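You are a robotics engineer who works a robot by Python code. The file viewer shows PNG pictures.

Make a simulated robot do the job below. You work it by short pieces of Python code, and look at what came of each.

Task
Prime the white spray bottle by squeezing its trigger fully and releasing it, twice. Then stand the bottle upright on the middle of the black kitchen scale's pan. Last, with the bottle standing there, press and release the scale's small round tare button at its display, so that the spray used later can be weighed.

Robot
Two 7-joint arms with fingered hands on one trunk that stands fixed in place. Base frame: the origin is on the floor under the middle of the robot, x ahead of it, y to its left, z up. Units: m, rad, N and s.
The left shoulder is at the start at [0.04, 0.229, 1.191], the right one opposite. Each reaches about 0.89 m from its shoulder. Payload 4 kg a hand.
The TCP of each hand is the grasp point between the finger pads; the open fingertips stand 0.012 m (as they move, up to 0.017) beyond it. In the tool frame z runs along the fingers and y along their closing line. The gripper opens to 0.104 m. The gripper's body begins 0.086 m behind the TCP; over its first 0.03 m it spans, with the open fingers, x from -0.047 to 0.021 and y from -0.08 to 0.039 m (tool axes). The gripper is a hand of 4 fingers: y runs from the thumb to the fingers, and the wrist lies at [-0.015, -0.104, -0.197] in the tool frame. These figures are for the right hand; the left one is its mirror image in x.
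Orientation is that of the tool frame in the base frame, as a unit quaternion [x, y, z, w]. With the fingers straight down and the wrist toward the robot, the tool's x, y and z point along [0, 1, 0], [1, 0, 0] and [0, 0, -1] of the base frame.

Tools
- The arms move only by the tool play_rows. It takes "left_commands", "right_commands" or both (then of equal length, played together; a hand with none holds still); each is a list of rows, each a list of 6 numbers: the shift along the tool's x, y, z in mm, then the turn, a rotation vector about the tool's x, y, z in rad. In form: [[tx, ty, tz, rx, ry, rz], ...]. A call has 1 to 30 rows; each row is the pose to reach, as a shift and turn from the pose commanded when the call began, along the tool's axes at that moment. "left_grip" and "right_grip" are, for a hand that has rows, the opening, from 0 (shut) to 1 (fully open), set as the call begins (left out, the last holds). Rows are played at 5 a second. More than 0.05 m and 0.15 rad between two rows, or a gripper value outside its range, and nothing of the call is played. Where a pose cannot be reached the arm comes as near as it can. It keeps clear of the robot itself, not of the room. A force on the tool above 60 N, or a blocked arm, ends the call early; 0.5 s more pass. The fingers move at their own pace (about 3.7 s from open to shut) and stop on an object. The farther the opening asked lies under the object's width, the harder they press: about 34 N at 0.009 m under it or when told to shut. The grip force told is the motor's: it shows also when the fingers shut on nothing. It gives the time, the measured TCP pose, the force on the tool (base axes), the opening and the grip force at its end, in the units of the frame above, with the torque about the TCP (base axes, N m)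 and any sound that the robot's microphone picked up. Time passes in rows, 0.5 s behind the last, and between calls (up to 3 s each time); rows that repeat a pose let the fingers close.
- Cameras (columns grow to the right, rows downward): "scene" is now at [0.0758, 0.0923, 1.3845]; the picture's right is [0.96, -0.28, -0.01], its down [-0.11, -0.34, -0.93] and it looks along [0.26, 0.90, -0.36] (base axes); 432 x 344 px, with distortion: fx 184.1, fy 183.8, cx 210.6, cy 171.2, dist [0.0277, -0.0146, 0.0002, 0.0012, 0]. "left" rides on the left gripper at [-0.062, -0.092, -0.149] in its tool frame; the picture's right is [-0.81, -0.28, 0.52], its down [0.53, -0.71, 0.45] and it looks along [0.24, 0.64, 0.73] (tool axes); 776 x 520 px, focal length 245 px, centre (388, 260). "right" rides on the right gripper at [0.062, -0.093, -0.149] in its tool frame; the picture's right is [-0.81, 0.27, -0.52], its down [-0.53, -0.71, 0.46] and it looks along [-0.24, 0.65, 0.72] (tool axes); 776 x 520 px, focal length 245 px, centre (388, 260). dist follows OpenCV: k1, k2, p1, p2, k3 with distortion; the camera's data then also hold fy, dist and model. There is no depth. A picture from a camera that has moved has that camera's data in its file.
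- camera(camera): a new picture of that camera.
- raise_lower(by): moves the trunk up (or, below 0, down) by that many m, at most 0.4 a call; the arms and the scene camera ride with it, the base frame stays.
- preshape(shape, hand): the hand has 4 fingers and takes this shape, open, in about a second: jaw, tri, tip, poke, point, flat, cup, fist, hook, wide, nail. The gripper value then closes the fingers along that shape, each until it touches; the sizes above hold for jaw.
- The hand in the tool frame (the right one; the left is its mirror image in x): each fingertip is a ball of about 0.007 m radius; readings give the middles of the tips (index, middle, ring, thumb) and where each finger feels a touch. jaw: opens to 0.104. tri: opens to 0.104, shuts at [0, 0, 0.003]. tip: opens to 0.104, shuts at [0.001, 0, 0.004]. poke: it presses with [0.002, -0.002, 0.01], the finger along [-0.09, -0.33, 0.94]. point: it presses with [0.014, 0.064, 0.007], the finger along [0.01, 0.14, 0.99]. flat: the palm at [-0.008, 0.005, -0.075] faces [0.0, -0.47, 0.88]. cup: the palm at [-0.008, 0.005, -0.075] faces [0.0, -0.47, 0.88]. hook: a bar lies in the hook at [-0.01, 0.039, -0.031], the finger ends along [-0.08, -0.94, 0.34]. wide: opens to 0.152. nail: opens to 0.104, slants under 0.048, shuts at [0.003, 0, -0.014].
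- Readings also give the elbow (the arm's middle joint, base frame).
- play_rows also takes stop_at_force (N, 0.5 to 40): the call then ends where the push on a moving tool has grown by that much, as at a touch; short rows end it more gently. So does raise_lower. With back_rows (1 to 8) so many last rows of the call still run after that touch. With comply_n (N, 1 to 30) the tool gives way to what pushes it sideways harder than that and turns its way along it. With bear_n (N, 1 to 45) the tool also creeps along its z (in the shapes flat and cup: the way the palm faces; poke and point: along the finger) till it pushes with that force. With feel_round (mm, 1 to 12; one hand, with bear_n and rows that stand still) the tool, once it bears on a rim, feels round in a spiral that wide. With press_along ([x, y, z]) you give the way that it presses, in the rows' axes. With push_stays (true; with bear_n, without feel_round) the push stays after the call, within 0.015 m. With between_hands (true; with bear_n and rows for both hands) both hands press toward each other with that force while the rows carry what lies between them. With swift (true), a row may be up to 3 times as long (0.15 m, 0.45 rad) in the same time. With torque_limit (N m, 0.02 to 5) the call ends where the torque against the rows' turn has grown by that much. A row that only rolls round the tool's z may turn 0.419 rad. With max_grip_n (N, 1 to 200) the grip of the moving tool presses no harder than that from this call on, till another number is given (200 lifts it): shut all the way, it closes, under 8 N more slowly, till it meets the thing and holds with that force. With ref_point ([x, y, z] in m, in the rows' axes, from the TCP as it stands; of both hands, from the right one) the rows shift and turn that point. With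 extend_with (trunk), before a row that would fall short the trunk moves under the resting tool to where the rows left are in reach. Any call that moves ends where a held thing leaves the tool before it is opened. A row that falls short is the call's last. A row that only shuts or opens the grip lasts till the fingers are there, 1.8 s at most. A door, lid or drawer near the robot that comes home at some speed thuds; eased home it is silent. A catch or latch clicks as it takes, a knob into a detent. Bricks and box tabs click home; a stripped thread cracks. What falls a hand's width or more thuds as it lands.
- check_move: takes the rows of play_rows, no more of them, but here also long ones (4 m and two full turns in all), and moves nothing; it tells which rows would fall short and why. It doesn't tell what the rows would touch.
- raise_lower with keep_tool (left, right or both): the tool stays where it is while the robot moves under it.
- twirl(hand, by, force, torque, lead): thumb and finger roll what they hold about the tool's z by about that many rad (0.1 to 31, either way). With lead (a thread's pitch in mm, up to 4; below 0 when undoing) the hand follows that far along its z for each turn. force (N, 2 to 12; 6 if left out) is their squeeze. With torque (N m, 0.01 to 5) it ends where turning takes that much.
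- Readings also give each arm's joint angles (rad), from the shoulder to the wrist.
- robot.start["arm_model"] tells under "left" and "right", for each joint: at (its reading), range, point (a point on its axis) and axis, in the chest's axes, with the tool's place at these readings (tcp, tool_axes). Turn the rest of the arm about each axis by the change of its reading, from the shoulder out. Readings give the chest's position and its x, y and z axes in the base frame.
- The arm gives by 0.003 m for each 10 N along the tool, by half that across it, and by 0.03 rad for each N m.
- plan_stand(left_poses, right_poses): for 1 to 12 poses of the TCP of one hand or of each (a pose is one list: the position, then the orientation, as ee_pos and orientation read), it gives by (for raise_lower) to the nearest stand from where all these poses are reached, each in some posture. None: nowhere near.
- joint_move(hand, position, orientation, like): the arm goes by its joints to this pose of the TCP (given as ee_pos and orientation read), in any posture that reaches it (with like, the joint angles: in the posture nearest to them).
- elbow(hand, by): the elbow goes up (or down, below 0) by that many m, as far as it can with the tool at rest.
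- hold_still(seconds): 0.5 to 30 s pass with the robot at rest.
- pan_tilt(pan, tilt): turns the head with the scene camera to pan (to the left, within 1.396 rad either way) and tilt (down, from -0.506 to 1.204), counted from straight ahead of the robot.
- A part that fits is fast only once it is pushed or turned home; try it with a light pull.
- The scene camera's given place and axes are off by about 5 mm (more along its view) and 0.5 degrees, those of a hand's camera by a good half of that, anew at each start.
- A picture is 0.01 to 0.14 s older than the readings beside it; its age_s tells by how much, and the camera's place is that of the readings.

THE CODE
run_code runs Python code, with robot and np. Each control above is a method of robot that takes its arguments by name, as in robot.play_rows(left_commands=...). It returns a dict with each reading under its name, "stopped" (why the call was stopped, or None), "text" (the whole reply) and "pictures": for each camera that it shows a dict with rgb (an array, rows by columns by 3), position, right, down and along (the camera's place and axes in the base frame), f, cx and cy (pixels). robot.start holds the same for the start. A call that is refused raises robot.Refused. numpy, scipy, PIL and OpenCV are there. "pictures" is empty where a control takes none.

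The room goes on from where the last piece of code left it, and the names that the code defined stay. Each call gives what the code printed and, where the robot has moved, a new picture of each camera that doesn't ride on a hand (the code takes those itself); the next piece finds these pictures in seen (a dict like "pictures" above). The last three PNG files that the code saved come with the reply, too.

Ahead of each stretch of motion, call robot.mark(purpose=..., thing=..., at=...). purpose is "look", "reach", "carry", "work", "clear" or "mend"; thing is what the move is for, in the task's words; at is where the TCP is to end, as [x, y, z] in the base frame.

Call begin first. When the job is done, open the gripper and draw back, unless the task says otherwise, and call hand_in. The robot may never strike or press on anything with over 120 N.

Request:
begin()

```text
The code runs in /workdir/runs/start0.
clock: 0.0
left_ee_pos: [0.3293, 0.3952, 1.2775]
left_orientation: [0.708, 0.707, 0.002, -0.001]
left_wrist_force: [-0.3, -0.5, 0.2]
left_ft_torque: [0.01, 0.0, 0.02]
left_width: 0.1036
left_gripper_force: 0.0
left_shape: jaw
left_fingertips: [[-0.0058, 0.0576, 0.0031], [0.0105, 0.0594, 0.0035], [0.0276, 0.0598, 0.0001], [-0.0003, -0.0584, 0.0016]]
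left_joint angles: [0.654, 1.817, 0.251, 2.122, 1.908, -1.646, 0.595]
left_elbow: [0.0076, 0.5634, 1.2814]
right_ee_pos: [0.4533, 0.0211, 1.1793]
right_orientation: [0.708, 0.707, 0.0, 0.001]
right_wrist_force: [-0.1, 0.4, 0.1]
right_ft_torque: [-0.02, -0.01, 0.02]
right_width: 0.1038
right_gripper_force: 0.1
right_shape: jaw
right_fingertips: [[0.0066, 0.058, 0.0027], [-0.0111, 0.0585, 0.0043], [-0.0278, 0.0598, -0.0005], [0.0004, -0.0587, 0.0017]]
right_joint angles: [2.046, 0.319, -1.463, 1.958, -1.716, 1.684, -1.52]
right_elbow: [0.3399, -0.3066, 1.3487]
trunk travel left (down, up): [-0.397, 0.11]
chest position: [0.0163, -0.0002, 1.1913]
chest axes: [[0.9999, 0.0, -0.0134], [0.0, 1.0, 0.0], [0.0134, 0.0, 0.9999]]
head pan, tilt: [1.283, 0.367]
at 0 s; pictures: scene
```

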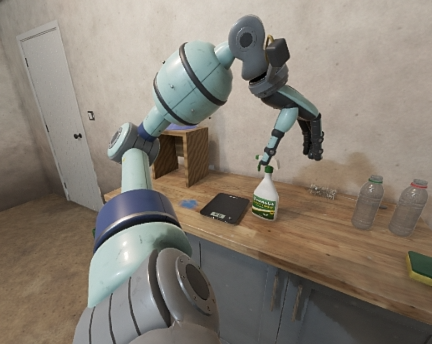

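```python
from PIL import Image
import json
print(robot.start.keys())
print(robot.start['arm_model'])
def save(p,name,s=1):
    im=Image.fromarray(p['rgb'])
    if s!=1: im=im.resize((int(im.width*s),int(im.height*s)),Image.LANCZOS)
    im.save(name)
P={}
for c in ['scene','left','right']:
    r=robot.camera(camera=c)
    p=r['pictures'][c]; P[c]=p
    print(c,{k:v for k,v in p.items() if k!='rgb'})
    save(p,c+'.png',3 if c=='scene' else 1.5)
```

```text
dict_keys(['stopped', 'text', 'clock', 'left_ee_pos', 'left_orientation', 'left_wrist_force', 'left_ft_torque', 'left_width', 'left_gripper_force', 'left_shape', 'left_fingertips', 'left_joint angles', 'left_elbow', 'right_ee_pos', 'right_orientation', 'right_wrist_force', 'right_ft_torque', 'right_width', 'right_gripper_force', 'right_shape', 'right_fingertips', 'right_joint angles', 'right_elbow', 'trunk travel left (down, up)', 'chest position', 'chest axes', 'head pan, tilt', 'pictures', 'arm_model'])
{'left': {'at': [0.6552, 1.81619, 0.25203, 2.12319, 1.90712, -1.64672, 0.59446], 'range': [[-1.15192, 2.96706], [-0.40143, 2.56563], [-2.56563, 2.56563], [0.03491, 2.51327], [-2.86234, 2.86234], [-2.00713, 2.00713], [-3.00197, 3.00197]], 'point': [[0.0241, 0.1579, 0.0007], [0.0241, 0.2289, 0.0007], [0.0085, 0.3291, 0.0204], [-0.0092, 0.5612, 0.0905], [0.057, 0.5288, 0.1658], [0.1854, 0.4085, 0.2886], [0.2197, 0.4087, 0.2456]], 'axis': [[0.0, -1.0, 0.0], [0.7848, 0.0, 0.6198], [0.1506, -0.97, -0.1907], [0.7779, 0.2354, -0.5827], [-0.5984, 0.5606, -0.5724], [-0.4378, -0.8271, -0.3524], [-0.6237, -0.0028, 0.7817]], 'slides': [False, False, False, False, False, False, False], 'tcp': [0.2953, 0.3942, 0.0943], 'tool_axes': [[0.0, 1.0, 0.0036], [0.9996, -0.0001, 0.0277], [0.0277, 0.0036, -0.9996]]}, 'right': {'at': [2.04605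, 0.31905, -1.46224, 1.95861, -1.71479, 1.68407, -1.52018], 'range': [[-1.15192, 2.96706], [-0.40143, 2.56563], [-2.56563, 2.56563], [0.03491, 2.51327], [-2.86234, 2.86234], [-2.00713, 2.00713], [-3.00197, 3.00197]], 'point': [[0.0241, -0.158, 0.0007], [0.0241, -0.2289, 0.0007], [0.1108, -0.2614, 0.0468], [0.3198, -0.3083, 0.1616], [0.335, -0.2061, 0.1825], [0.3115, 0.0069, 0.1944], [0.3458, 0.0068, 0.1514]], 'axis': [[0.0, -1.0, 0.0], [0.4694, 0.0, -0.883], [0.8385, -0.3136, 0.4457], [-0.4966, -0.1029, 0.8619], [-0.1093, 0.9925, 0.0555], [-0.7809, -0.0512, -0.6226], [0.6235, -0.0016, -0.7818]], 'slides': [False, False, False, False, False, False, False], 'tcp': [0.4213, 0.0215, 0.0001], 'tool_axes': [[0.0005, 1.0, -0.0016], [0.9996, -0.0005, 0.0274], [0.0274, -0.0016, -0.9996]]}}
scene {'position': array([0.0758, 0.0923, 1.3845]), 'right': array([ 0.9589, -0.2835, -0.0128]), 'down': array([-0.1141, -0.3439, -0.932 ]), 'along': array([ 0.2599,  0.8952, -0.3621]), 'f': 184.1, 'cx': 210.6, 'cy': 171.2, 'fy': 183.8, 'dist': array([ 0.0277, -0.0146,  0.0002,  0.0012,  0.    ]), 'model': 'radial', 'age_s': 0.028}
left {'position': array([0.2361, 0.3319, 1.4252]), 'right': array([-0.2752, -0.8086, -0.52  ]), 'down': array([-0.7133,  0.5343, -0.4535]), 'along': array([ 0.6446,  0.2461, -0.7239]), 'f': 245.4, 'cx': 388.0, 'cy': 260.0, 'age_s': 0.033}
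right {'position': array([0.3602, 0.084 , 1.3274]), 'right': array([ 0.2737, -0.811 ,  0.5172]), 'down': array([-0.7138, -0.5317, -0.4559]), 'along': array([ 0.6446, -0.2444, -0.7244]), 'f': 245.4, 'cx': 388.0, 'cy': 260.0, 'age_s': 0.041}
at 0 s; pictures: scene.png, left.png, right.png
```

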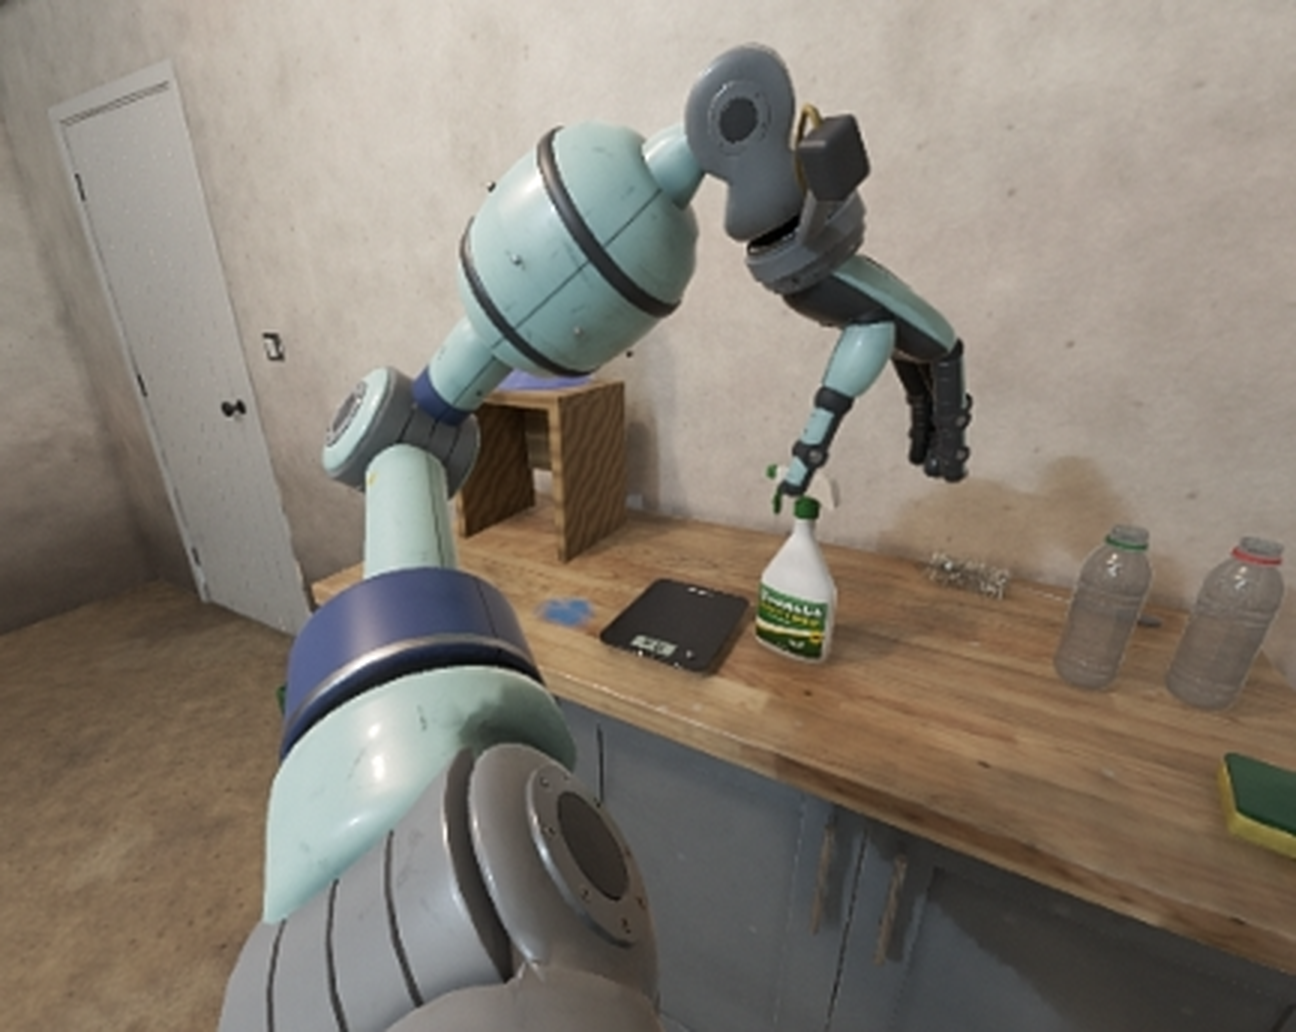

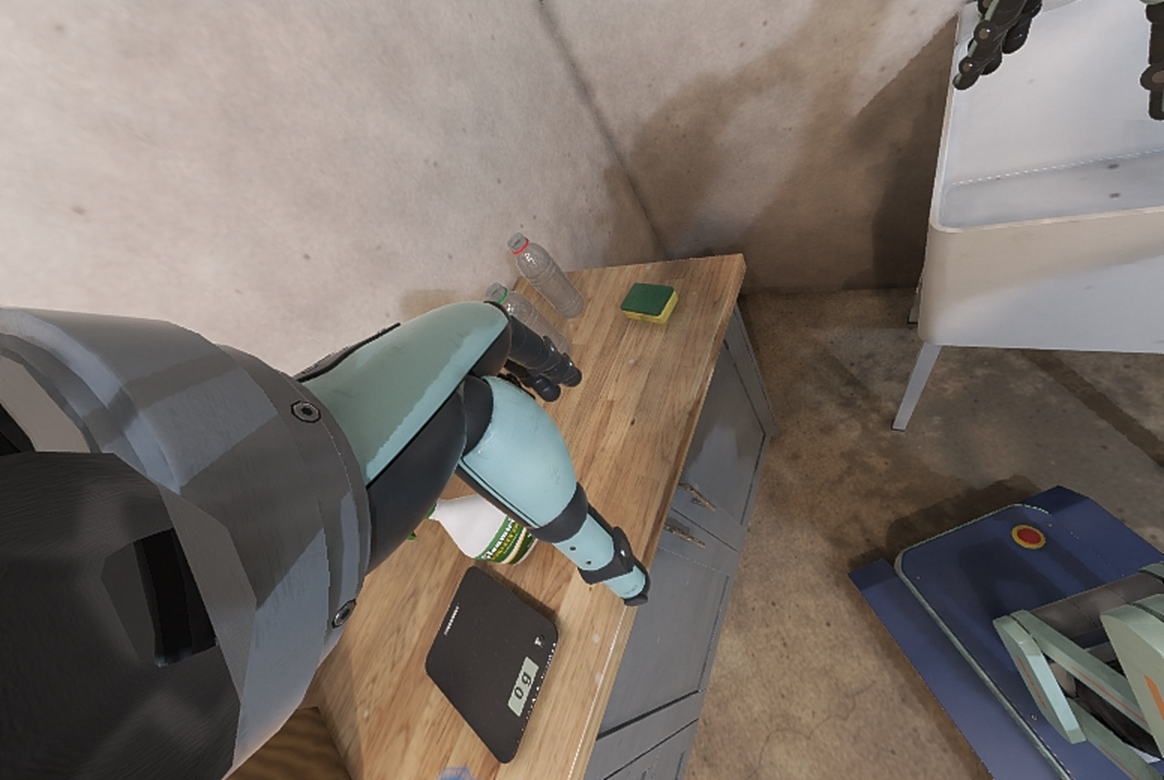

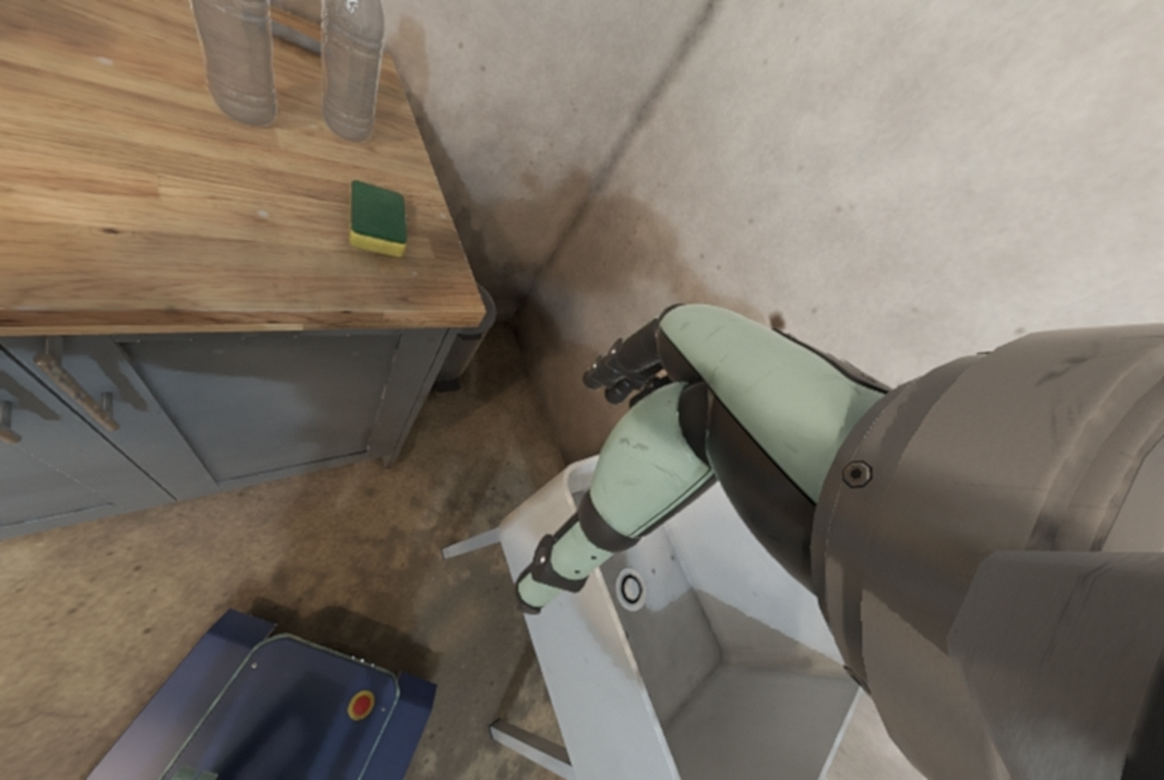

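```python
import cv2
from scipy.spatial.transform import Rotation as Rot
from PIL import ImageDraw
np.set_printoptions(precision=4,suppress=True,linewidth=160)
def ray(p,u,v):
    if 'dist' in p:
        K=np.array([[p['f'],0,p['cx']],[0,p['fy'],p['cy']],[0,0,1]])
        x,y=cv2.undistortPoints(np.array([[[u,v]]],float),K,np.array(p['dist']))[0,0]
    else:
        x=(u-p['cx'])/p['f'];y=(v-p['cy'])/p['f']
    d=p['right']*x+p['down']*y+p['along']
    return np.array(p['position']),d/np.linalg.norm(d)
def proj(p,X):
    X=np.atleast_2d(X)-p['position']
    c=np.stack([X@p['right'],X@p['down'],X@p['along']],1)
    if 'dist' in p:
        K=np.array([[p['f'],0,p['cx']],[0,p['fy'],p['cy']],[0,0,1]])
        return cv2.projectPoints(c,np.zeros(3),np.zeros(3),K,np.array(p['dist']))[0][:,0]
    return np.stack([c[:,0]/c[:,2]*p['f']+p['cx'],c[:,1]/c[:,2]*p['f']+p['cy']],1)
def tri(obs):
    A=np.zeros((3,3));b=np.zeros(3)
    for p,u,v in obs:
        o,d=ray(p,u,v);M=np.eye(3)-np.outer(d,d);A+=M;b+=M@o
    X=np.linalg.solve(A,b)
    return X,[np.round(proj(p,X)[0]-[u,v],1) for p,u,v in obs]
def onz(p,u,v,z):
    o,d=ray(p,u,v);return o+d*(z-o[2])/d[2]
def crop(p,box,s,name,step=10,pts=None,gamma=1):
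    x0,y0,x1,y1=box
    a=p['rgb']
    if gamma!=1: a=(255*(a/255.)**gamma).astype(np.uint8)
    im=Image.fromarray(a).crop(box).resize((int((x1-x0)*s),int((y1-y0)*s)),Image.BICUBIC)
    d=ImageDraw.Draw(im)
    for x in range((x0//step+1)*step,x1,step):
        X=(x-x0+0.5)*s; d.line([X,0,X,8],fill='red'); d.text((X+2,8),str(x),fill='red')
    for y in range((y0//step+1)*step,y1,step):
        Y=(y-y0+0.5)*s; d.line([0,Y,8,Y],fill='red'); d.text((10,Y-5),str(y),fill='red')
    if pts is not None:
        for u,v in proj(p,np.array(pts)):
            X=(u-x0+0.5)*s;Y=(v-y0+0.5)*s
            d.ellipse([X-2,Y-2,X+2,Y+2],fill='magenta')
    im.save(name)
def avg(c,n=6):
    ps=[robot.camera(camera=c)['pictures'][c] for i in range(n)]
    p=dict(ps[-1]); p['rgb']=np.mean([q['rgb'].astype(float) for q in ps],0).round().astype(np.uint8)
    return p
S0=avg('scene');L0=avg('left');R0=avg('right')
crop(S0,(170,135,300,240),9,'a.png')
crop(L0,(250,300,410,520),5,'b.png')
print(robot.camera(camera='scene')['text'])
```

```text
taken
at 0 s; pictures: a.png, b.png
```

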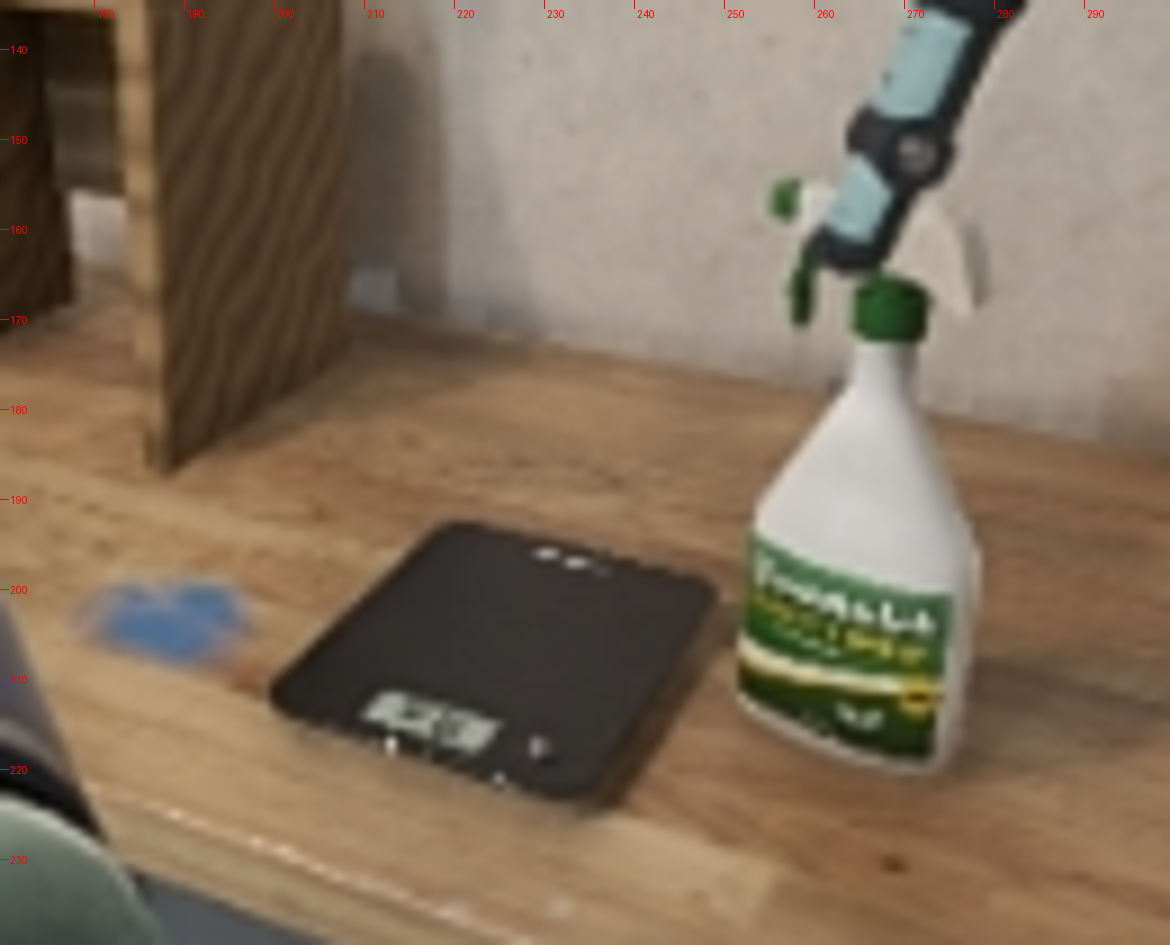

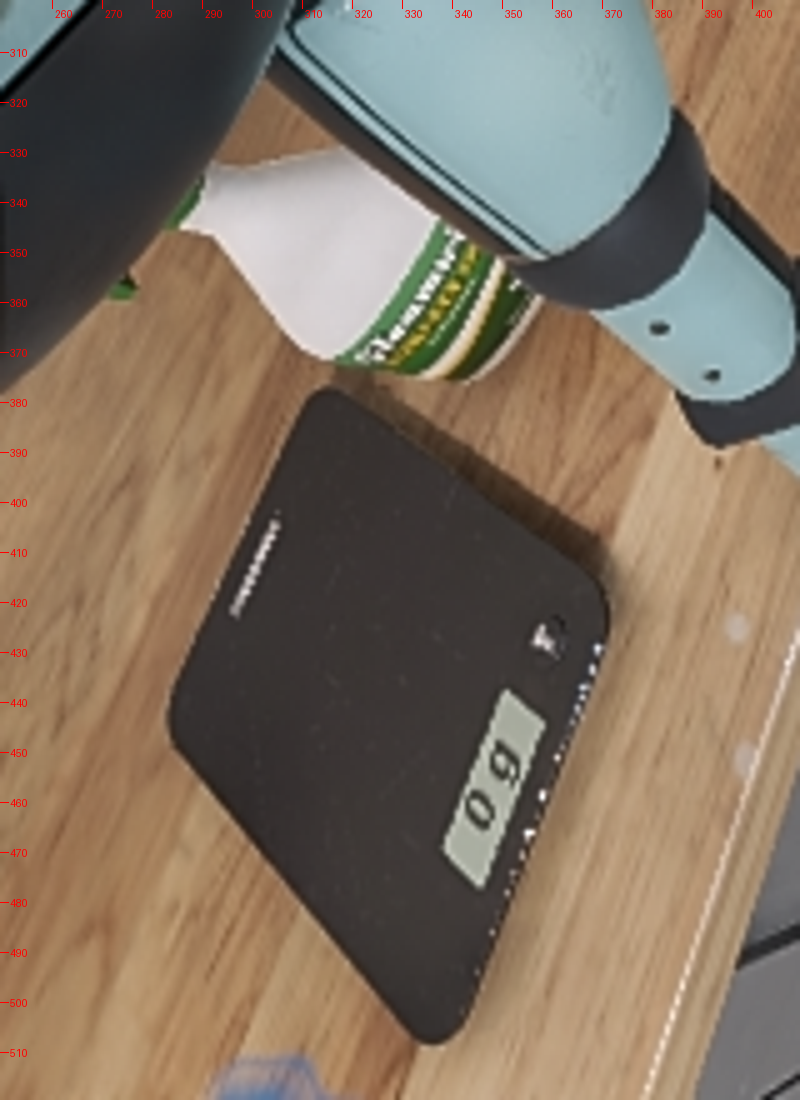

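```python
def s(x,y): return (S0,170+x/9-.5,135+y/9-.5)
def l(x,y): return (L0,250+x/5-.5,300+y/5-.5)
for n,a,b in [('T',s(539,746),l(545,638)),('disp',s(431,722),l(494,789)),('logo',s(570,561),l(256,565)),('spot1',s(559,907),l(737,628)),('spot2',s(458,911),l(745,758)),('trigtip',s(801,324),l(132,291)),('label UL',s(750,538),l(335,360)),('collar bl',s(855,338),l(174,229))]:
    print(n,*tri([a,b]))
# sponge / others
def s3(x,y): return (S0,x/3-.5,y/3-.5)
def l3(x,y): return (L0,x/1.5-.5,y/1.5-.5)
def r3(x,y): return (R0,x/1.5-.5,y/1.5-.5)
print('counter corner',*tri([l3(743,255),r3(486,311)]))
print('knot',*tri([s3(985,765),r3(110,231)]))
```

```text
T [0.3359 0.7053 0.9144] [array([0.4, 0.1]), array([-0.2,  0.8])]
disp [0.2949 0.7467 0.9093] [array([0.2, 0.1]), array([-0.1,  0.4])]
logo [0.4249 0.8799 0.9062] [array([0.1, 0. ]), array([-0.1,  0.3])]
spot1 [0.3142 0.6277 0.8889] [array([0.3, 0.1]), array([-0.1,  0.7])]
spot2 [0.2727 0.6404 0.8866] [array([0.4, 0.1]), array([-0.2,  1. ])]
trigtip [0.4707 0.731  1.1037] [array([-0., -0.]), array([ 0.1, -0.1])]
label UL [0.4602 0.7402 0.9874] [array([0.4, 0.1]), array([-0.2,  0.7])]
collar bl [0.4855 0.7082 1.1033] [array([ 0., -0.]), array([0., 0.])]
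counter corner [0.7616 0.1303 0.905 ] [array([-0.3, -0.4]), array([-0.3,  0.6])]
knot [0.5684 0.4373 0.9108] [array([-0.4, -1.7]), array([2.9, 3.7])]
at 0 s; pictures: none, as the robot has not moved
```

```python
def ortho(p,z,x0,x1,y0,y1,res,name,step=0.05,gamma=1):
    xs=np.arange(x0,x1,res);ys=np.arange(y1,y0,-res)
    X,Y=np.meshgrid(xs,ys);Pn=np.stack([X.ravel(),Y.ravel(),np.full(X.size,z)],1)
    uv=proj(p,Pn).astype(np.float32).reshape(X.shape+(2,))
    uv[(((Pn-p['position'])@p['along'])<0.01).reshape(X.shape)]=-10
    a=cv2.remap(p['rgb'],uv[...,0],uv[...,1],cv2.INTER_CUBIC)
    if gamma!=1: a=(255*(a/255.)**gamma).astype(np.uint8)
    im=Image.fromarray(a);d=ImageDraw.Draw(im)
    for x in np.arange(np.ceil(x0/step)*step,x1,step):
        d.text(((x-x0)/res+2,0),'%.2f'%x,fill='red')
        for y in np.arange(np.ceil(y0/step)*step,y1,step):
            u=(x-x0)/res;v=(y1-y)/res
            d.line([u-3,v,u+3,v],fill='red');d.line([u,v-3,u,v+3],fill='red')
    for y in np.arange(np.ceil(y0/step)*step,y1,step): d.text((0,(y1-y)/res),'%.2f'%y,fill='red')
    im.save(name)
ortho(L0,0.908,0.15,0.65,0.55,1.0,0.0005,'a.png')
ortho(S0,0.89,-0.1,1.3,0.0,1.4,0.0014,'b.png',0.1)
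ortho(L0,0.89,-0.1,1.3,0.0,1.4,0.0014,'c.png',0.1)
```

```text
at 0 s; pictures: a.png, b.png, c.png
```

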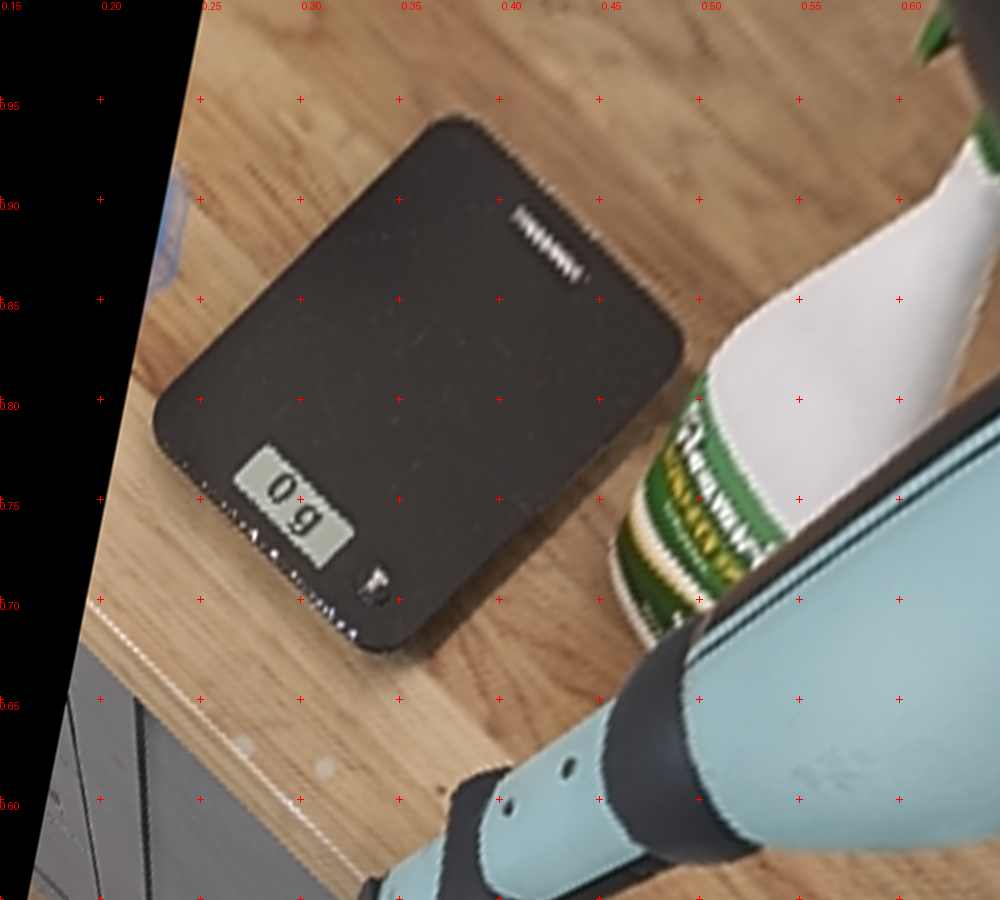

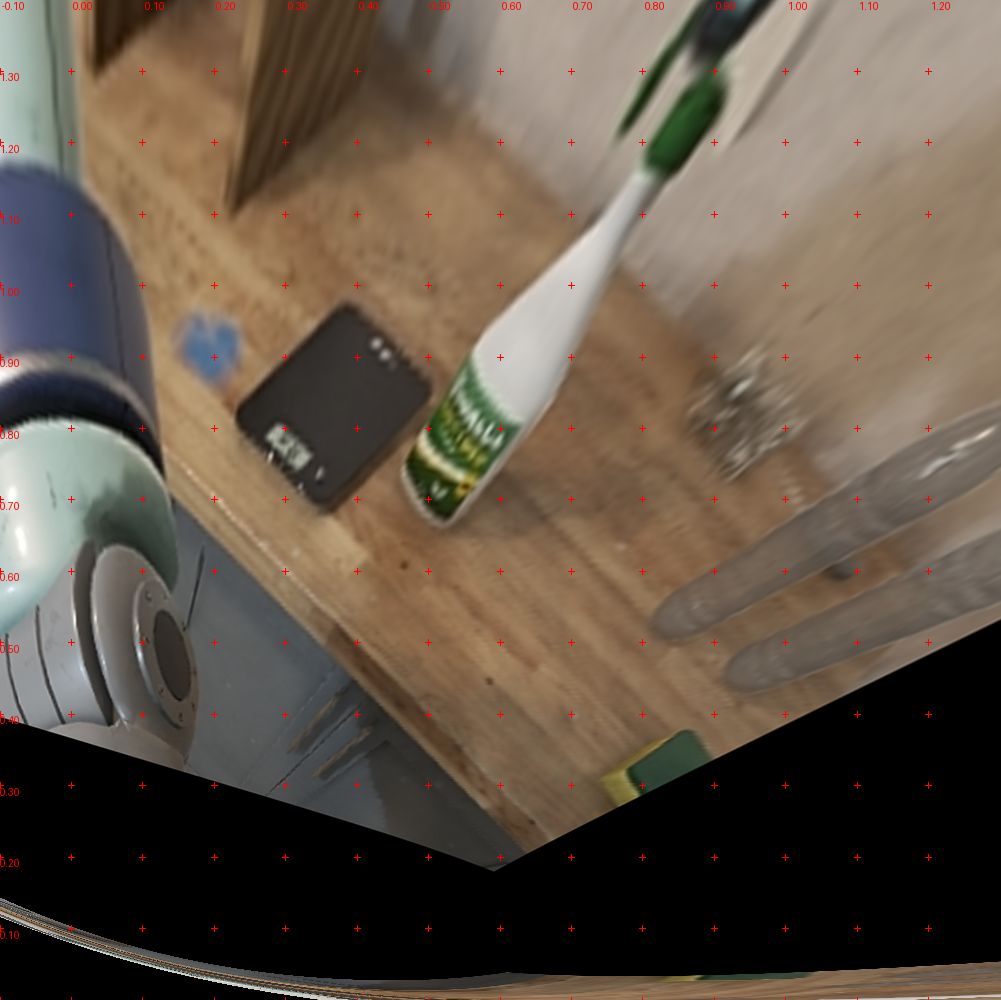

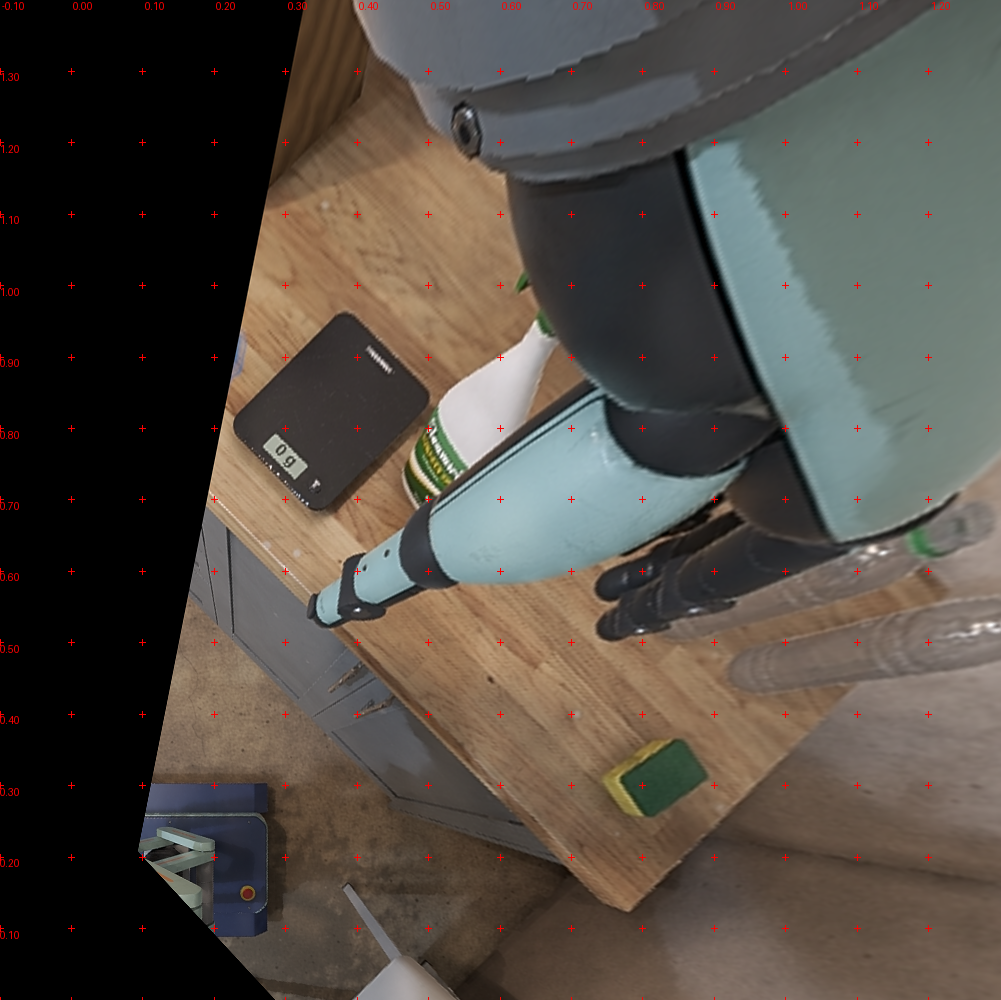

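```python
from scipy.spatial.transform import Slerp
st=robot.start
CMD={'p':np.array(st['left_ee_pos']),'R':Rot.from_quat(st['left_orientation'])}
def side(az,tilt=0,flip=False):
    a=np.radians(az);t=np.radians(tilt)
    z=np.array([np.cos(a)*np.cos(t),np.sin(a)*np.cos(t),-np.sin(t)]);y=np.array([-np.sin(a),np.cos(a),0])
    if flip:y=-y
    return Rot.from_matrix(np.stack([np.cross(y,z),y,z],1))
def row(p,R):
    return [float(v) for v in np.r_[CMD['R'].inv().apply(np.array(p)-CMD['p'])*1000,(CMD['R'].inv()*R).as_rotvec()]]
def lin(p0,R0,p1,R1,n,ease=True):
    sl=Slerp([0,1],Rot.concatenate([R0,R1]));out=[]
    for i in range(1,n+1):
        t=i/n
        if ease:t=0.5*t+0.5*(3*t*t-2*t**3)
        out.append((np.array(p0)+(np.array(p1)-p0)*t,sl(min(t,1))))
    return out
for flip in [False,True]:
    Rg=side(45,0,flip);pg=np.array([0.495,0.715,1.12]);pre=pg-0.11*Rg.apply([0,0,1])
    path=lin(CMD['p'],CMD['R'],pre,Rg,22)+lin(pre,Rg,pg,Rg,4)+lin(pg,Rg,[0.359,0.808,1.11],Rg,4)
    r=robot.check_move(left_commands=[row(*q) for q in path]);print(flip,r['text'])
    print(robot.plan_stand(left_poses=[list(pg)+list(Rg.as_quat())])['text'])
AM=st['arm_model']['left']
def fk(q,chest=None):
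    cp,ca=chest or (np.array(st['chest position']),np.array(st['chest axes']))
    R=np.eye(3);t=np.zeros(3);pts=[]
    for i in range(7):
        a=np.array(AM['axis'][i]);p=np.array(AM['point'][i]);pts.append(R@p+t)
        Ri=Rot.from_rotvec(a/np.linalg.norm(a)*(q[i]-AM['at'][i])).as_matrix()
        t=R@(p-Ri@p)+t;R=R@Ri
    return cp+ca.T@(R@AM['tcp']+t),ca.T@R@np.array(AM['tool_axes']).T,cp+np.array(pts)@ca
print(fk(st['left_joint angles']))
```

```text
False left hand would fall short: row 10, 11, 12, 13, 14, 15, 16, 17, 18, 19, 20, 21, 22 (row 10: joint 4 at its end (1 is at the shoulder); short by 0.01 m and 0.105 rad; another posture of the arm reaches the last pose; with extend_with the robot looks for a place from which the rows are in reach)
left fingertips at the last pose, as now bent (base frame): [[0.318, 0.851, 1.115], [0.318, 0.852, 1.098], [0.315, 0.85, 1.081], [0.4, 0.767, 1.109]]
by: 0.0
True every row is in reach
left fingertips at the last pose, as now bent (base frame): [[0.4, 0.769, 1.103], [0.401, 0.769, 1.12], [0.399, 0.765, 1.137], [0.317, 0.851, 1.109]]
by: 0.0
(array([0.3131, 0.3941, 1.2814]), array([[-0.001 ,  0.9999,  0.0125],
       [ 1.    ,  0.001 ,  0.002 ],
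       [ 0.002 ,  0.0125, -0.9999]]), array([[0.0404, 0.1577, 1.1917],
       [0.0404, 0.2287, 1.1917],
       [0.025 , 0.3289, 1.2117],
       [0.0083, 0.5609, 1.2821],
       [0.0757, 0.5287, 1.3564],
       [0.2061, 0.4086, 1.4773],
       [0.2397, 0.4088, 1.4338]]))
at 0 s; pictures: scene
```

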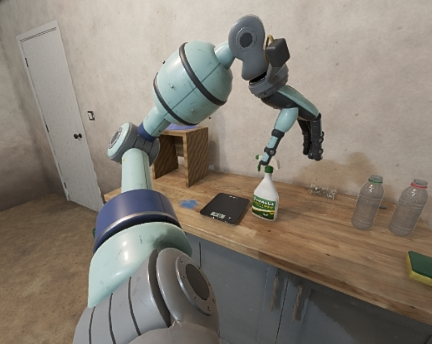

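```python
from scipy.optimize import least_squares
LO,HI=np.array(AM['range']).T
def ik(p,R,q0,w=0.01):
    def f(q):
        a,b,_=fk(q);return np.r_[(a-p)*3,Rot.from_matrix(b@R.as_matrix().T).as_rotvec(),w*(q-q0)]
    r=least_squares(f,np.clip(q0,LO+.02,HI-.02),bounds=(LO+.01,HI-.01));return r.x,np.linalg.norm(r.fun[:6])
q0=np.array(st['left_joint angles'])
rng=np.random.default_rng(0)
for flip in [False,True]:
  Rg=side(45,0,flip);pre=pg-0.11*Rg.apply([0,0,1])
  for nm,p in [('pre',pre),('g',pg),('scale',np.array([0.359,0.808,1.11]))]:
    print(flip,nm)
    q,e=ik(p,Rg,q0);print('  near',q,round(e,4),fk(q)[2][3])
    for i in range(5):
        q,e=ik(p,Rg,rng.uniform(LO,HI),0.002)
        if e<0.005:print('      ',q,fk(q)[2][3])
```

```text
False pre
  near [-0.0508  1.1329  0.0596  2.1167 -0.4563 -1.9008  2.904 ] 0.0006 [0.0634 0.5415 1.0459]
       [-0.0507  1.318  -0.0625  2.1167  2.8523  1.9735 -0.0377] [0.0663 0.5618 1.1023]
       [-0.6471  2.5556 -0.3124  2.1167 -2.356   1.5964  1.2587] [0.2335 0.427  1.399 ]
       [ 0.9546 -0.3914  1.2178  2.1169 -0.8002 -0.3649  1.2798] [0.3153 0.1238 1.0099]
False g
  near [ 0.3327  1.1332 -0.2132  1.6946 -0.4095 -1.6359  2.9534] 0.0006 [0.1181 0.538  1.0579]
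       [ 1.498   1.4005 -1.7389  1.6942 -0.0048 -1.7266 -2.9021] [0.1278 0.5631 1.1801]
       [ 1.0239  1.3915 -1.1923  1.6942 -0.0904 -1.7223 -2.992 ] [0.1225 0.5626 1.1548]
       [ 1.2846 -0.1994  1.494   1.6943  2.5728  0.0692 -2.2952] [0.3708 0.1903 1.0968]
False scale
  near [ 2.5599  2.0497 -2.4456  1.8146 -0.3408 -1.3598  2.992 ] 0.0016 [-0.0177  0.5434  1.0606]
       [ 2.9571  2.3331 -2.4568  1.8134 -0.5139 -1.1958  2.6226] [0.0226 0.4911 0.9672]
       [ 2.957   2.333  -2.4568  1.8134 -0.5139 -1.1958  2.6226] [0.0225 0.4912 0.9672]
       [ 1.4728  0.1049  1.78    1.8133 -2.7058  0.5343  2.8063] [0.3776 0.2945 1.1521]
       [ 0.3375  0.3798  0.9261  1.8133  2.504   0.825  -1.1654] [0.1606 0.3791 0.9044]
True pre
  near [-0.3714  0.6923  0.9982  2.0927  1.2038 -0.6886 -1.7863] 0.0007 [-0.0345  0.4684  0.9539]
       [-0.0101  0.5038  1.031   2.0923  1.1422 -1.0397 -1.9806] [0.0531 0.418  0.9025]
       [-0.4869  0.7474  1.0055  2.0924  1.2066 -0.5844 -1.7216] [-0.0552  0.4818  0.9763]
       [ 1.7011  2.1135 -1.8156  2.0923 -0.6772 -0.1549  0.5577] [-0.1099  0.5389  1.1645]
       [ 2.0728  0.3047  1.9844  2.0925  2.5897  1.9486 -0.7726] [0.327  0.3588 1.3349]
True g
  near [-0.1347  0.8955  0.781   1.6719  1.3753 -0.6017 -2.0204] 0.0008 [0.0352 0.511  0.992 ]
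       [ 1.2878  0.2476  1.5333  1.6713 -2.8523  1.755   0.1337] [0.3542 0.3427 1.1015]
       [ 2.49    0.6791  2.2796  1.6713 -0.9244 -1.3171  2.107 ] [0.21   0.4631 1.3811]
       [-0.1037  0.8755  0.7847  1.6712  1.3611 -0.6311 -2.0337] [0.0407 0.507  0.9864]
       [ 2.1585  0.4751  2.1183  1.6713 -0.6442 -1.5816  2.3717] [0.2942 0.4095 1.3416]
       [ 1.4313  1.8307 -1.6356  1.6711 -1.6683 -0.2037  1.6821] [-0.0184  0.5694  1.1979]
True scale
  near [ 0.914   2.0372 -1.5362  1.4813  1.0957  0.7071 -0.8564] 0.0007 [-0.0601  0.5501  1.2705]
       [ 2.7493  0.9423  1.9379  1.4811  1.9041  1.4218 -0.9137] [0.1192 0.5241 1.3533]
       [-0.6979  0.9337  1.2012  1.4809 -0.9665  0.6417  0.5243] [-0.0681  0.5226  1.0452]
       [ 0.8319  0.6337  1.5074  1.4809 -2.362   1.7893  0.4158] [0.2335 0.4572 1.0183]
       [-0.9224  0.9823  1.2224  1.481  -0.6599  0.5327  0.3392] [-0.0867  0.5312  1.0824]
       [-0.2588  0.8259  1.2158  1.4809 -1.4183  0.9429  0.6915] [-0.0038  0.5014  0.9836]
at 0 s; pictures: none, as the robot has not moved
```

```python
LAST={}
def show(r):
    print('t',r['clock'],'stopped:',r['stopped'])
    for k in r:
        if k.startswith('left_') or 'sound' in k or k=='chest position': print(' ',k,r[k])
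def play(path,**kw):
    r=robot.play_rows(left_commands=[row(*q) for q in path],**kw)
    LAST['r']=r
    if r['stopped'] is None:
        CMD['p']=np.array(path[-1][0],float);CMD['R']=path[-1][1]
        print('err mm',(np.array(r['left_ee_pos'])-CMD['p'])*1000,'rot',(Rot.from_quat(r['left_orientation'])*CMD['R'].inv()).as_rotvec())
    else: sync(r)
    print('\n'.join(x for x in r['text'].split('\n') if not x.startswith(('right_','chest axes','head','trunk'))))
    return r
def sync(r):
    CMD['p']=np.array(r['left_ee_pos']);CMD['R']=Rot.from_quat(r['left_orientation'])
def chk(path):
    r=robot.check_move(left_commands=[row(*q) for q in path]);print(r['text']);return 'every row is in reach' in r['text']
Rg=side(45,0,True)
Rm=Slerp([0,1],Rot.concatenate([CMD['R'],Rg]))(0.62)
pm=np.array([0.405,0.575,1.165])
print(Rm.as_matrix().T, Rm.inv().apply(np.array([0.5,0.71,1.13])-pm))
path=lin(CMD['p'],CMD['R'],pm,Rm,11)
if chk(path):
    robot.mark(purpose='reach',thing='white spray bottle trigger',at=[0.49,0.715,1.115])
    r=play(path)
    S1=avg('scene');L1=avg('left')
    save(L1,'a.png',1.5)
    crop(S1,(235,140,300,230),11,'b.png')
    u,v=proj(L1,[0.5,0.71,1.12])[0].astype(int)
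    crop(L1,(u-70,v-70,u+70,v+70),7,'c.png')
```

```text
[[ 0.1534  0.5489  0.8217]
 [ 0.868  -0.4723  0.1534]
 [ 0.4723  0.6896 -0.5489]] [0.0599 0.0133 0.1572]
every row is in reach
left fingertips at the last pose, as now bent (base frame): [[0.454, 0.546, 1.166], [0.458, 0.556, 1.18], [0.459, 0.562, 1.196], [0.353, 0.604, 1.154]]
err mm [-1.4 -1.8  0.6] rot [ 0.003   0.0018 -0.0018]
clock: 3.5
left_ee_pos: [0.4036, 0.5732, 1.1656]
left_orientation: [0.738, 0.479, 0.439, -0.183]
left_wrist_force: [-0.1, 0.2, -0.1]
left_ft_torque: [0.02, -0.02, 0.05]
left_width: 0.1037
left_gripper_force: 0.2
left_shape: jaw
left_fingertips: [[-0.0058, 0.0576, 0.0031], [0.0105, 0.0594, 0.0035], [0.0276, 0.0598, 0.0001], [-0.0003, -0.0584, 0.0016]]
left_joint angles: [0.002, 0.887, 0.953, 2.309, 0.911, -1.522, -0.806]
left_elbow: [0.0571, 0.5132, 0.9939]
left joints allow a turn about the tool's z of: [4.014, -6.283]
chest position: [0.0163, -0.0002, 1.1909]
at 3 s; pictures: scene, a.png, b.png, c.png
```

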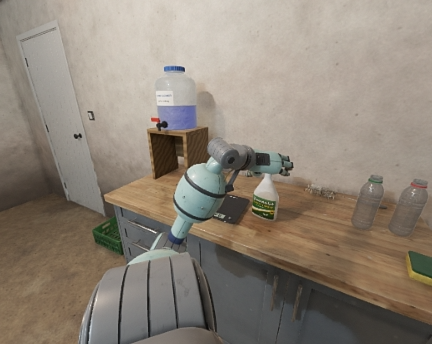

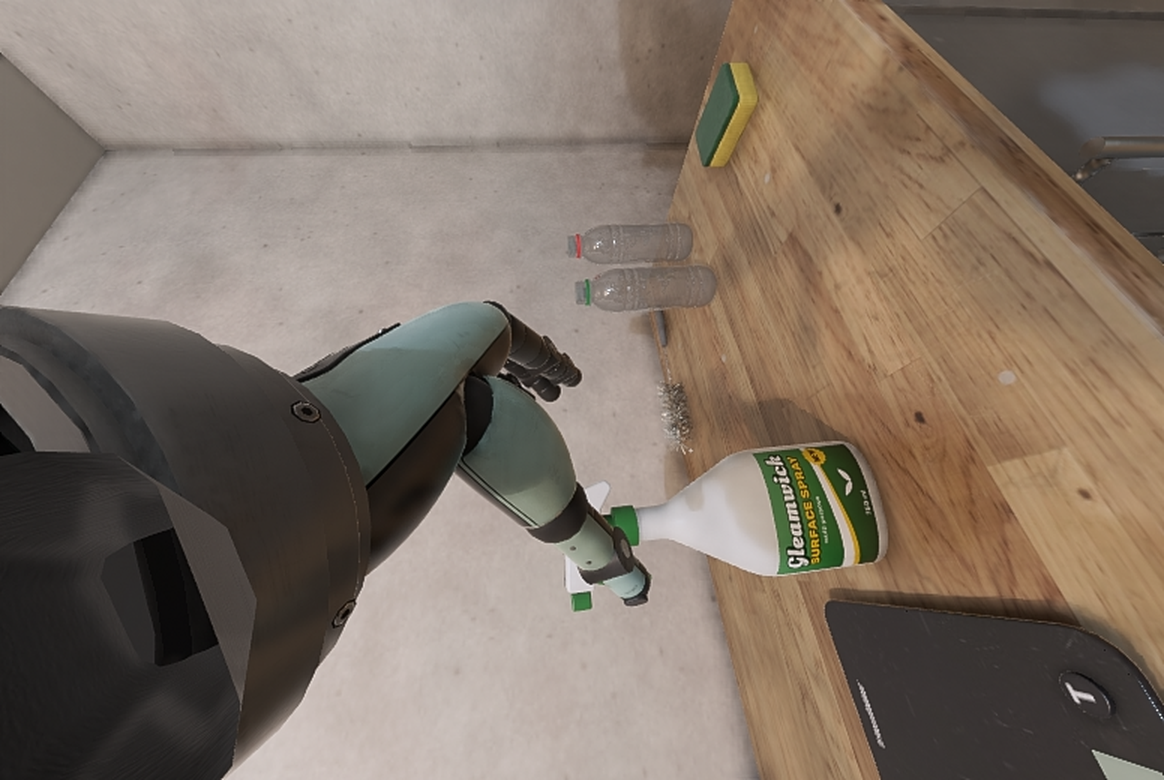

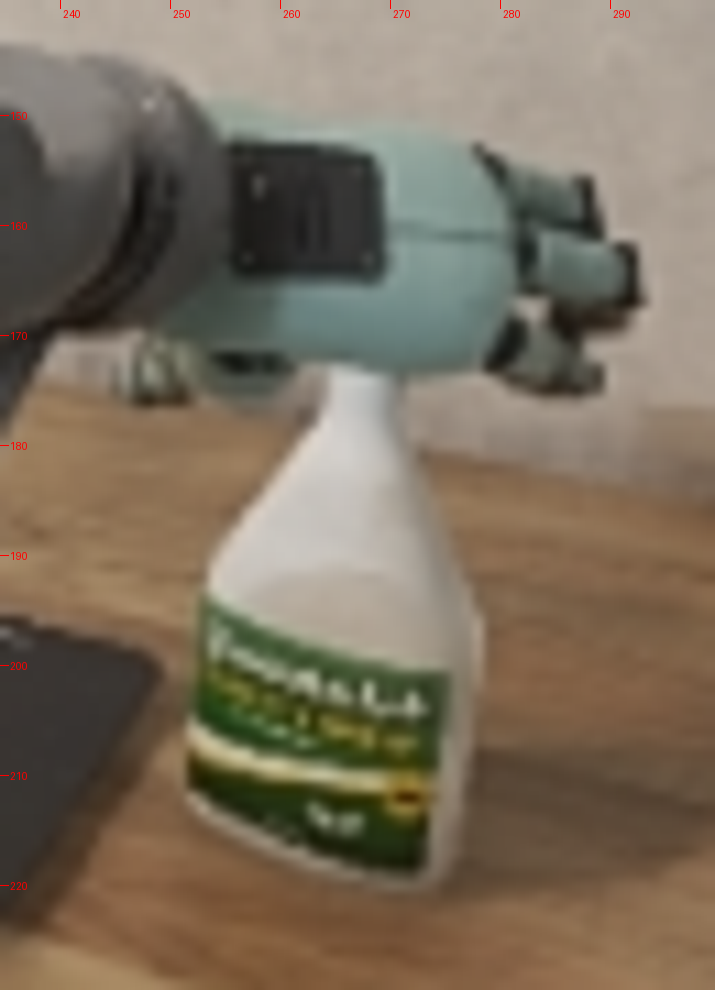

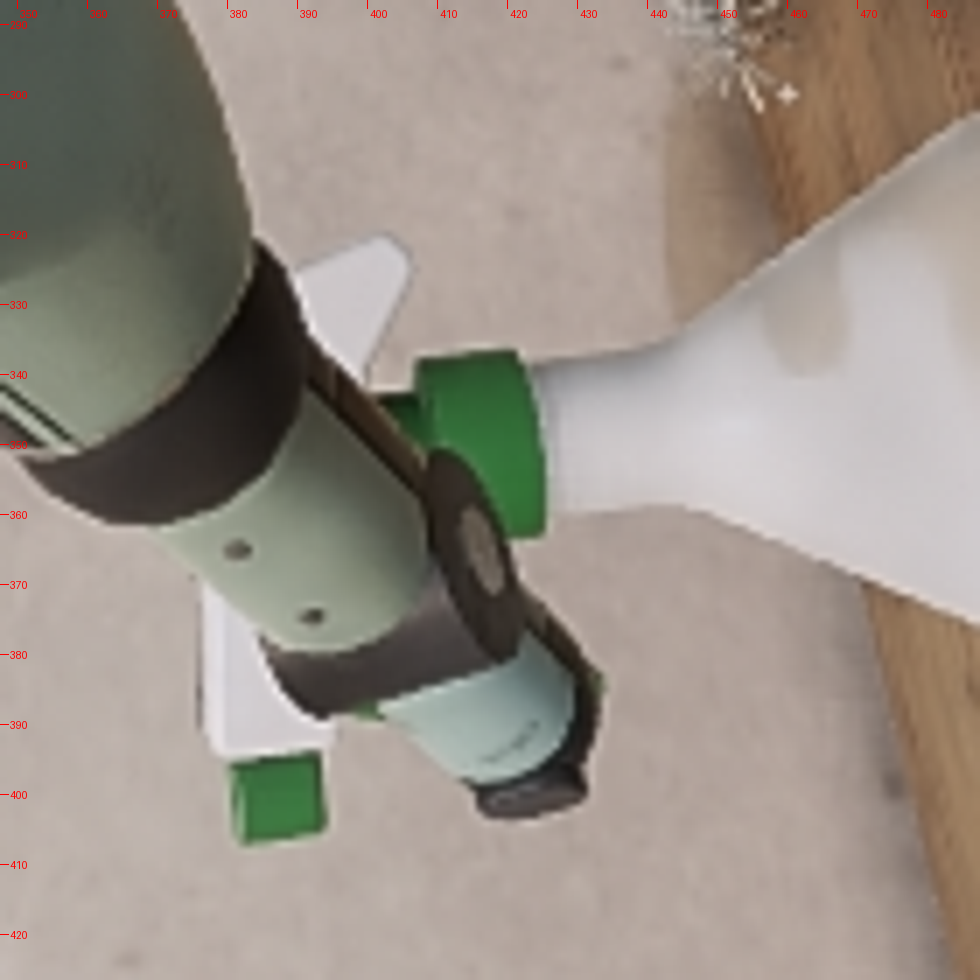

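```python
u0,v0=u-70,v-70
def c1(x,y): return (L1,u0+x/7-.5,v0+y/7-.5)
def f1(x,y): return (L1,x/1.5-.5,y/1.5-.5)
print('T',*tri([s(539,746),l(545,638),f1(1080,693)]))
print('logo',*tri([s(570,561),l(256,565),f1(872,715)]))
print('trigtip',*tri([s(801,324),l(132,291),c1(603,684)]))
print('nozzle',*tri([s(785,198),c1(279,798)]))
print('collar',*tri([s(891,310),c1(478,445)]))
print('tail',*tri([s(975,308),c1(402,255)]))
print('labelUL',*tri([s(750,538),l(335,360),f1(778,576)]))
print('badge',*tri([s(916,697),f1(814,456)]))
print('leaf',*tri([s(860,717),f1(847,483)]))
print('knot',*tri([s(893,864),f1(919,417)]))
print('knot2',*tri([s3(985,765),r3(110,231),f1(838,208)]))
def vortho(p,c,az,a0,a1,z0,z1,res,name,off=0,step=0.01,pts=None):
    n=np.array([np.cos(np.radians(az)),np.sin(np.radians(az)),0]);e=np.array([n[1],-n[0],0])
    A,Z=np.meshgrid(np.arange(a0,a1,res),np.arange(z1,z0,-res))
    Pn=np.array([c[0],c[1],0])+off*n+A.reshape(-1,1)*e+Z.reshape(-1,1)*[0,0,1]
    uv=proj(p,Pn).astype(np.float32).reshape(A.shape+(2,))
    im=Image.fromarray(cv2.remap(p['rgb'],uv[...,0],uv[...,1],cv2.INTER_CUBIC));d=ImageDraw.Draw(im)
    for x in np.arange(np.ceil(a0/step)*step,a1,step):
        d.text(((x-a0)/res-8,0),'%d'%round(x*1000),fill='red')
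        for y in np.arange(np.ceil(z0/step)*step,z1,step):
            uu=(x-a0)/res;vv=(z1-y)/res
            d.line([uu-2,vv,uu+2,vv],fill='red');d.line([uu,vv-2,uu,vv+2],fill='red')
    for y in np.arange(np.ceil(z0/step)*step,z1,step): d.text((0,(z1-y)/res-5),'%.2f'%y,fill='red')
    if pts is not None:
        for X in pts:
            uu=((X-np.array([c[0],c[1],0]))@e-a0)/res;vv=(z1-X[2])/res;rr=0.007/res
            d.ellipse([uu-rr,vv-rr,uu+rr,vv+rr],outline='blue')
    im.save(name)
vortho(L1,(0.505,0.715),45,-0.08,0.07,1.02,1.19,0.00017,'a.png')
ortho(L1,0.89,0.38,0.62,0.6,0.84,0.00025,'b.png',0.02)
crop(L1,(440,270,620,400),6,'c.png')
```

```text
T [0.3378 0.7046 0.9162] [array([ 0.9, -0.2]), array([-0.7, -0.3]), array([10.2,  5.7])]
logo [0.4221 0.8686 0.9167] [array([ 0.6, -0.7]), array([-0. , -0.2]), array([4.7, 2.6])]
trigtip [0.466  0.7227 1.1092] [array([ 0.1, -0.4]), array([ 0.6, -0.1]), array([0.8, 0.5])]
nozzle [0.4536 0.724  1.1682] [array([0.1, 0.1]), array([-0.3,  0.6])]
collar [0.4853 0.6842 1.1266] [array([-0.1, -0.2]), array([ 0.6, -0.6])]
tail [0.5088 0.6595 1.1344] [array([-0.2, -0.5]), array([ 1.1, -1. ])]
labelUL [0.4514 0.7235 1.0044] [array([ 0.7, -1.4]), array([0.1, 0.6]), array([5.5, 0. ])]
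badge [0.4973 0.647  0.9526] [array([ 0.6, -1.1]), array([4.7, 0.1])]
leaf [0.4853 0.67   0.9281] [array([ 0.6, -0.8]), array([4.2, 0.6])]
knot [0.4642 0.6028 0.9002] [array([ 1. , -0.9]), array([6.3, 1. ])]
knot2 [0.5746 0.4433 0.9065] [array([-0.8, -2.4]), array([4.1, 1.4]), array([ 4.6, -2.5])]
at 3 s; pictures: a.png, b.png, c.png
```

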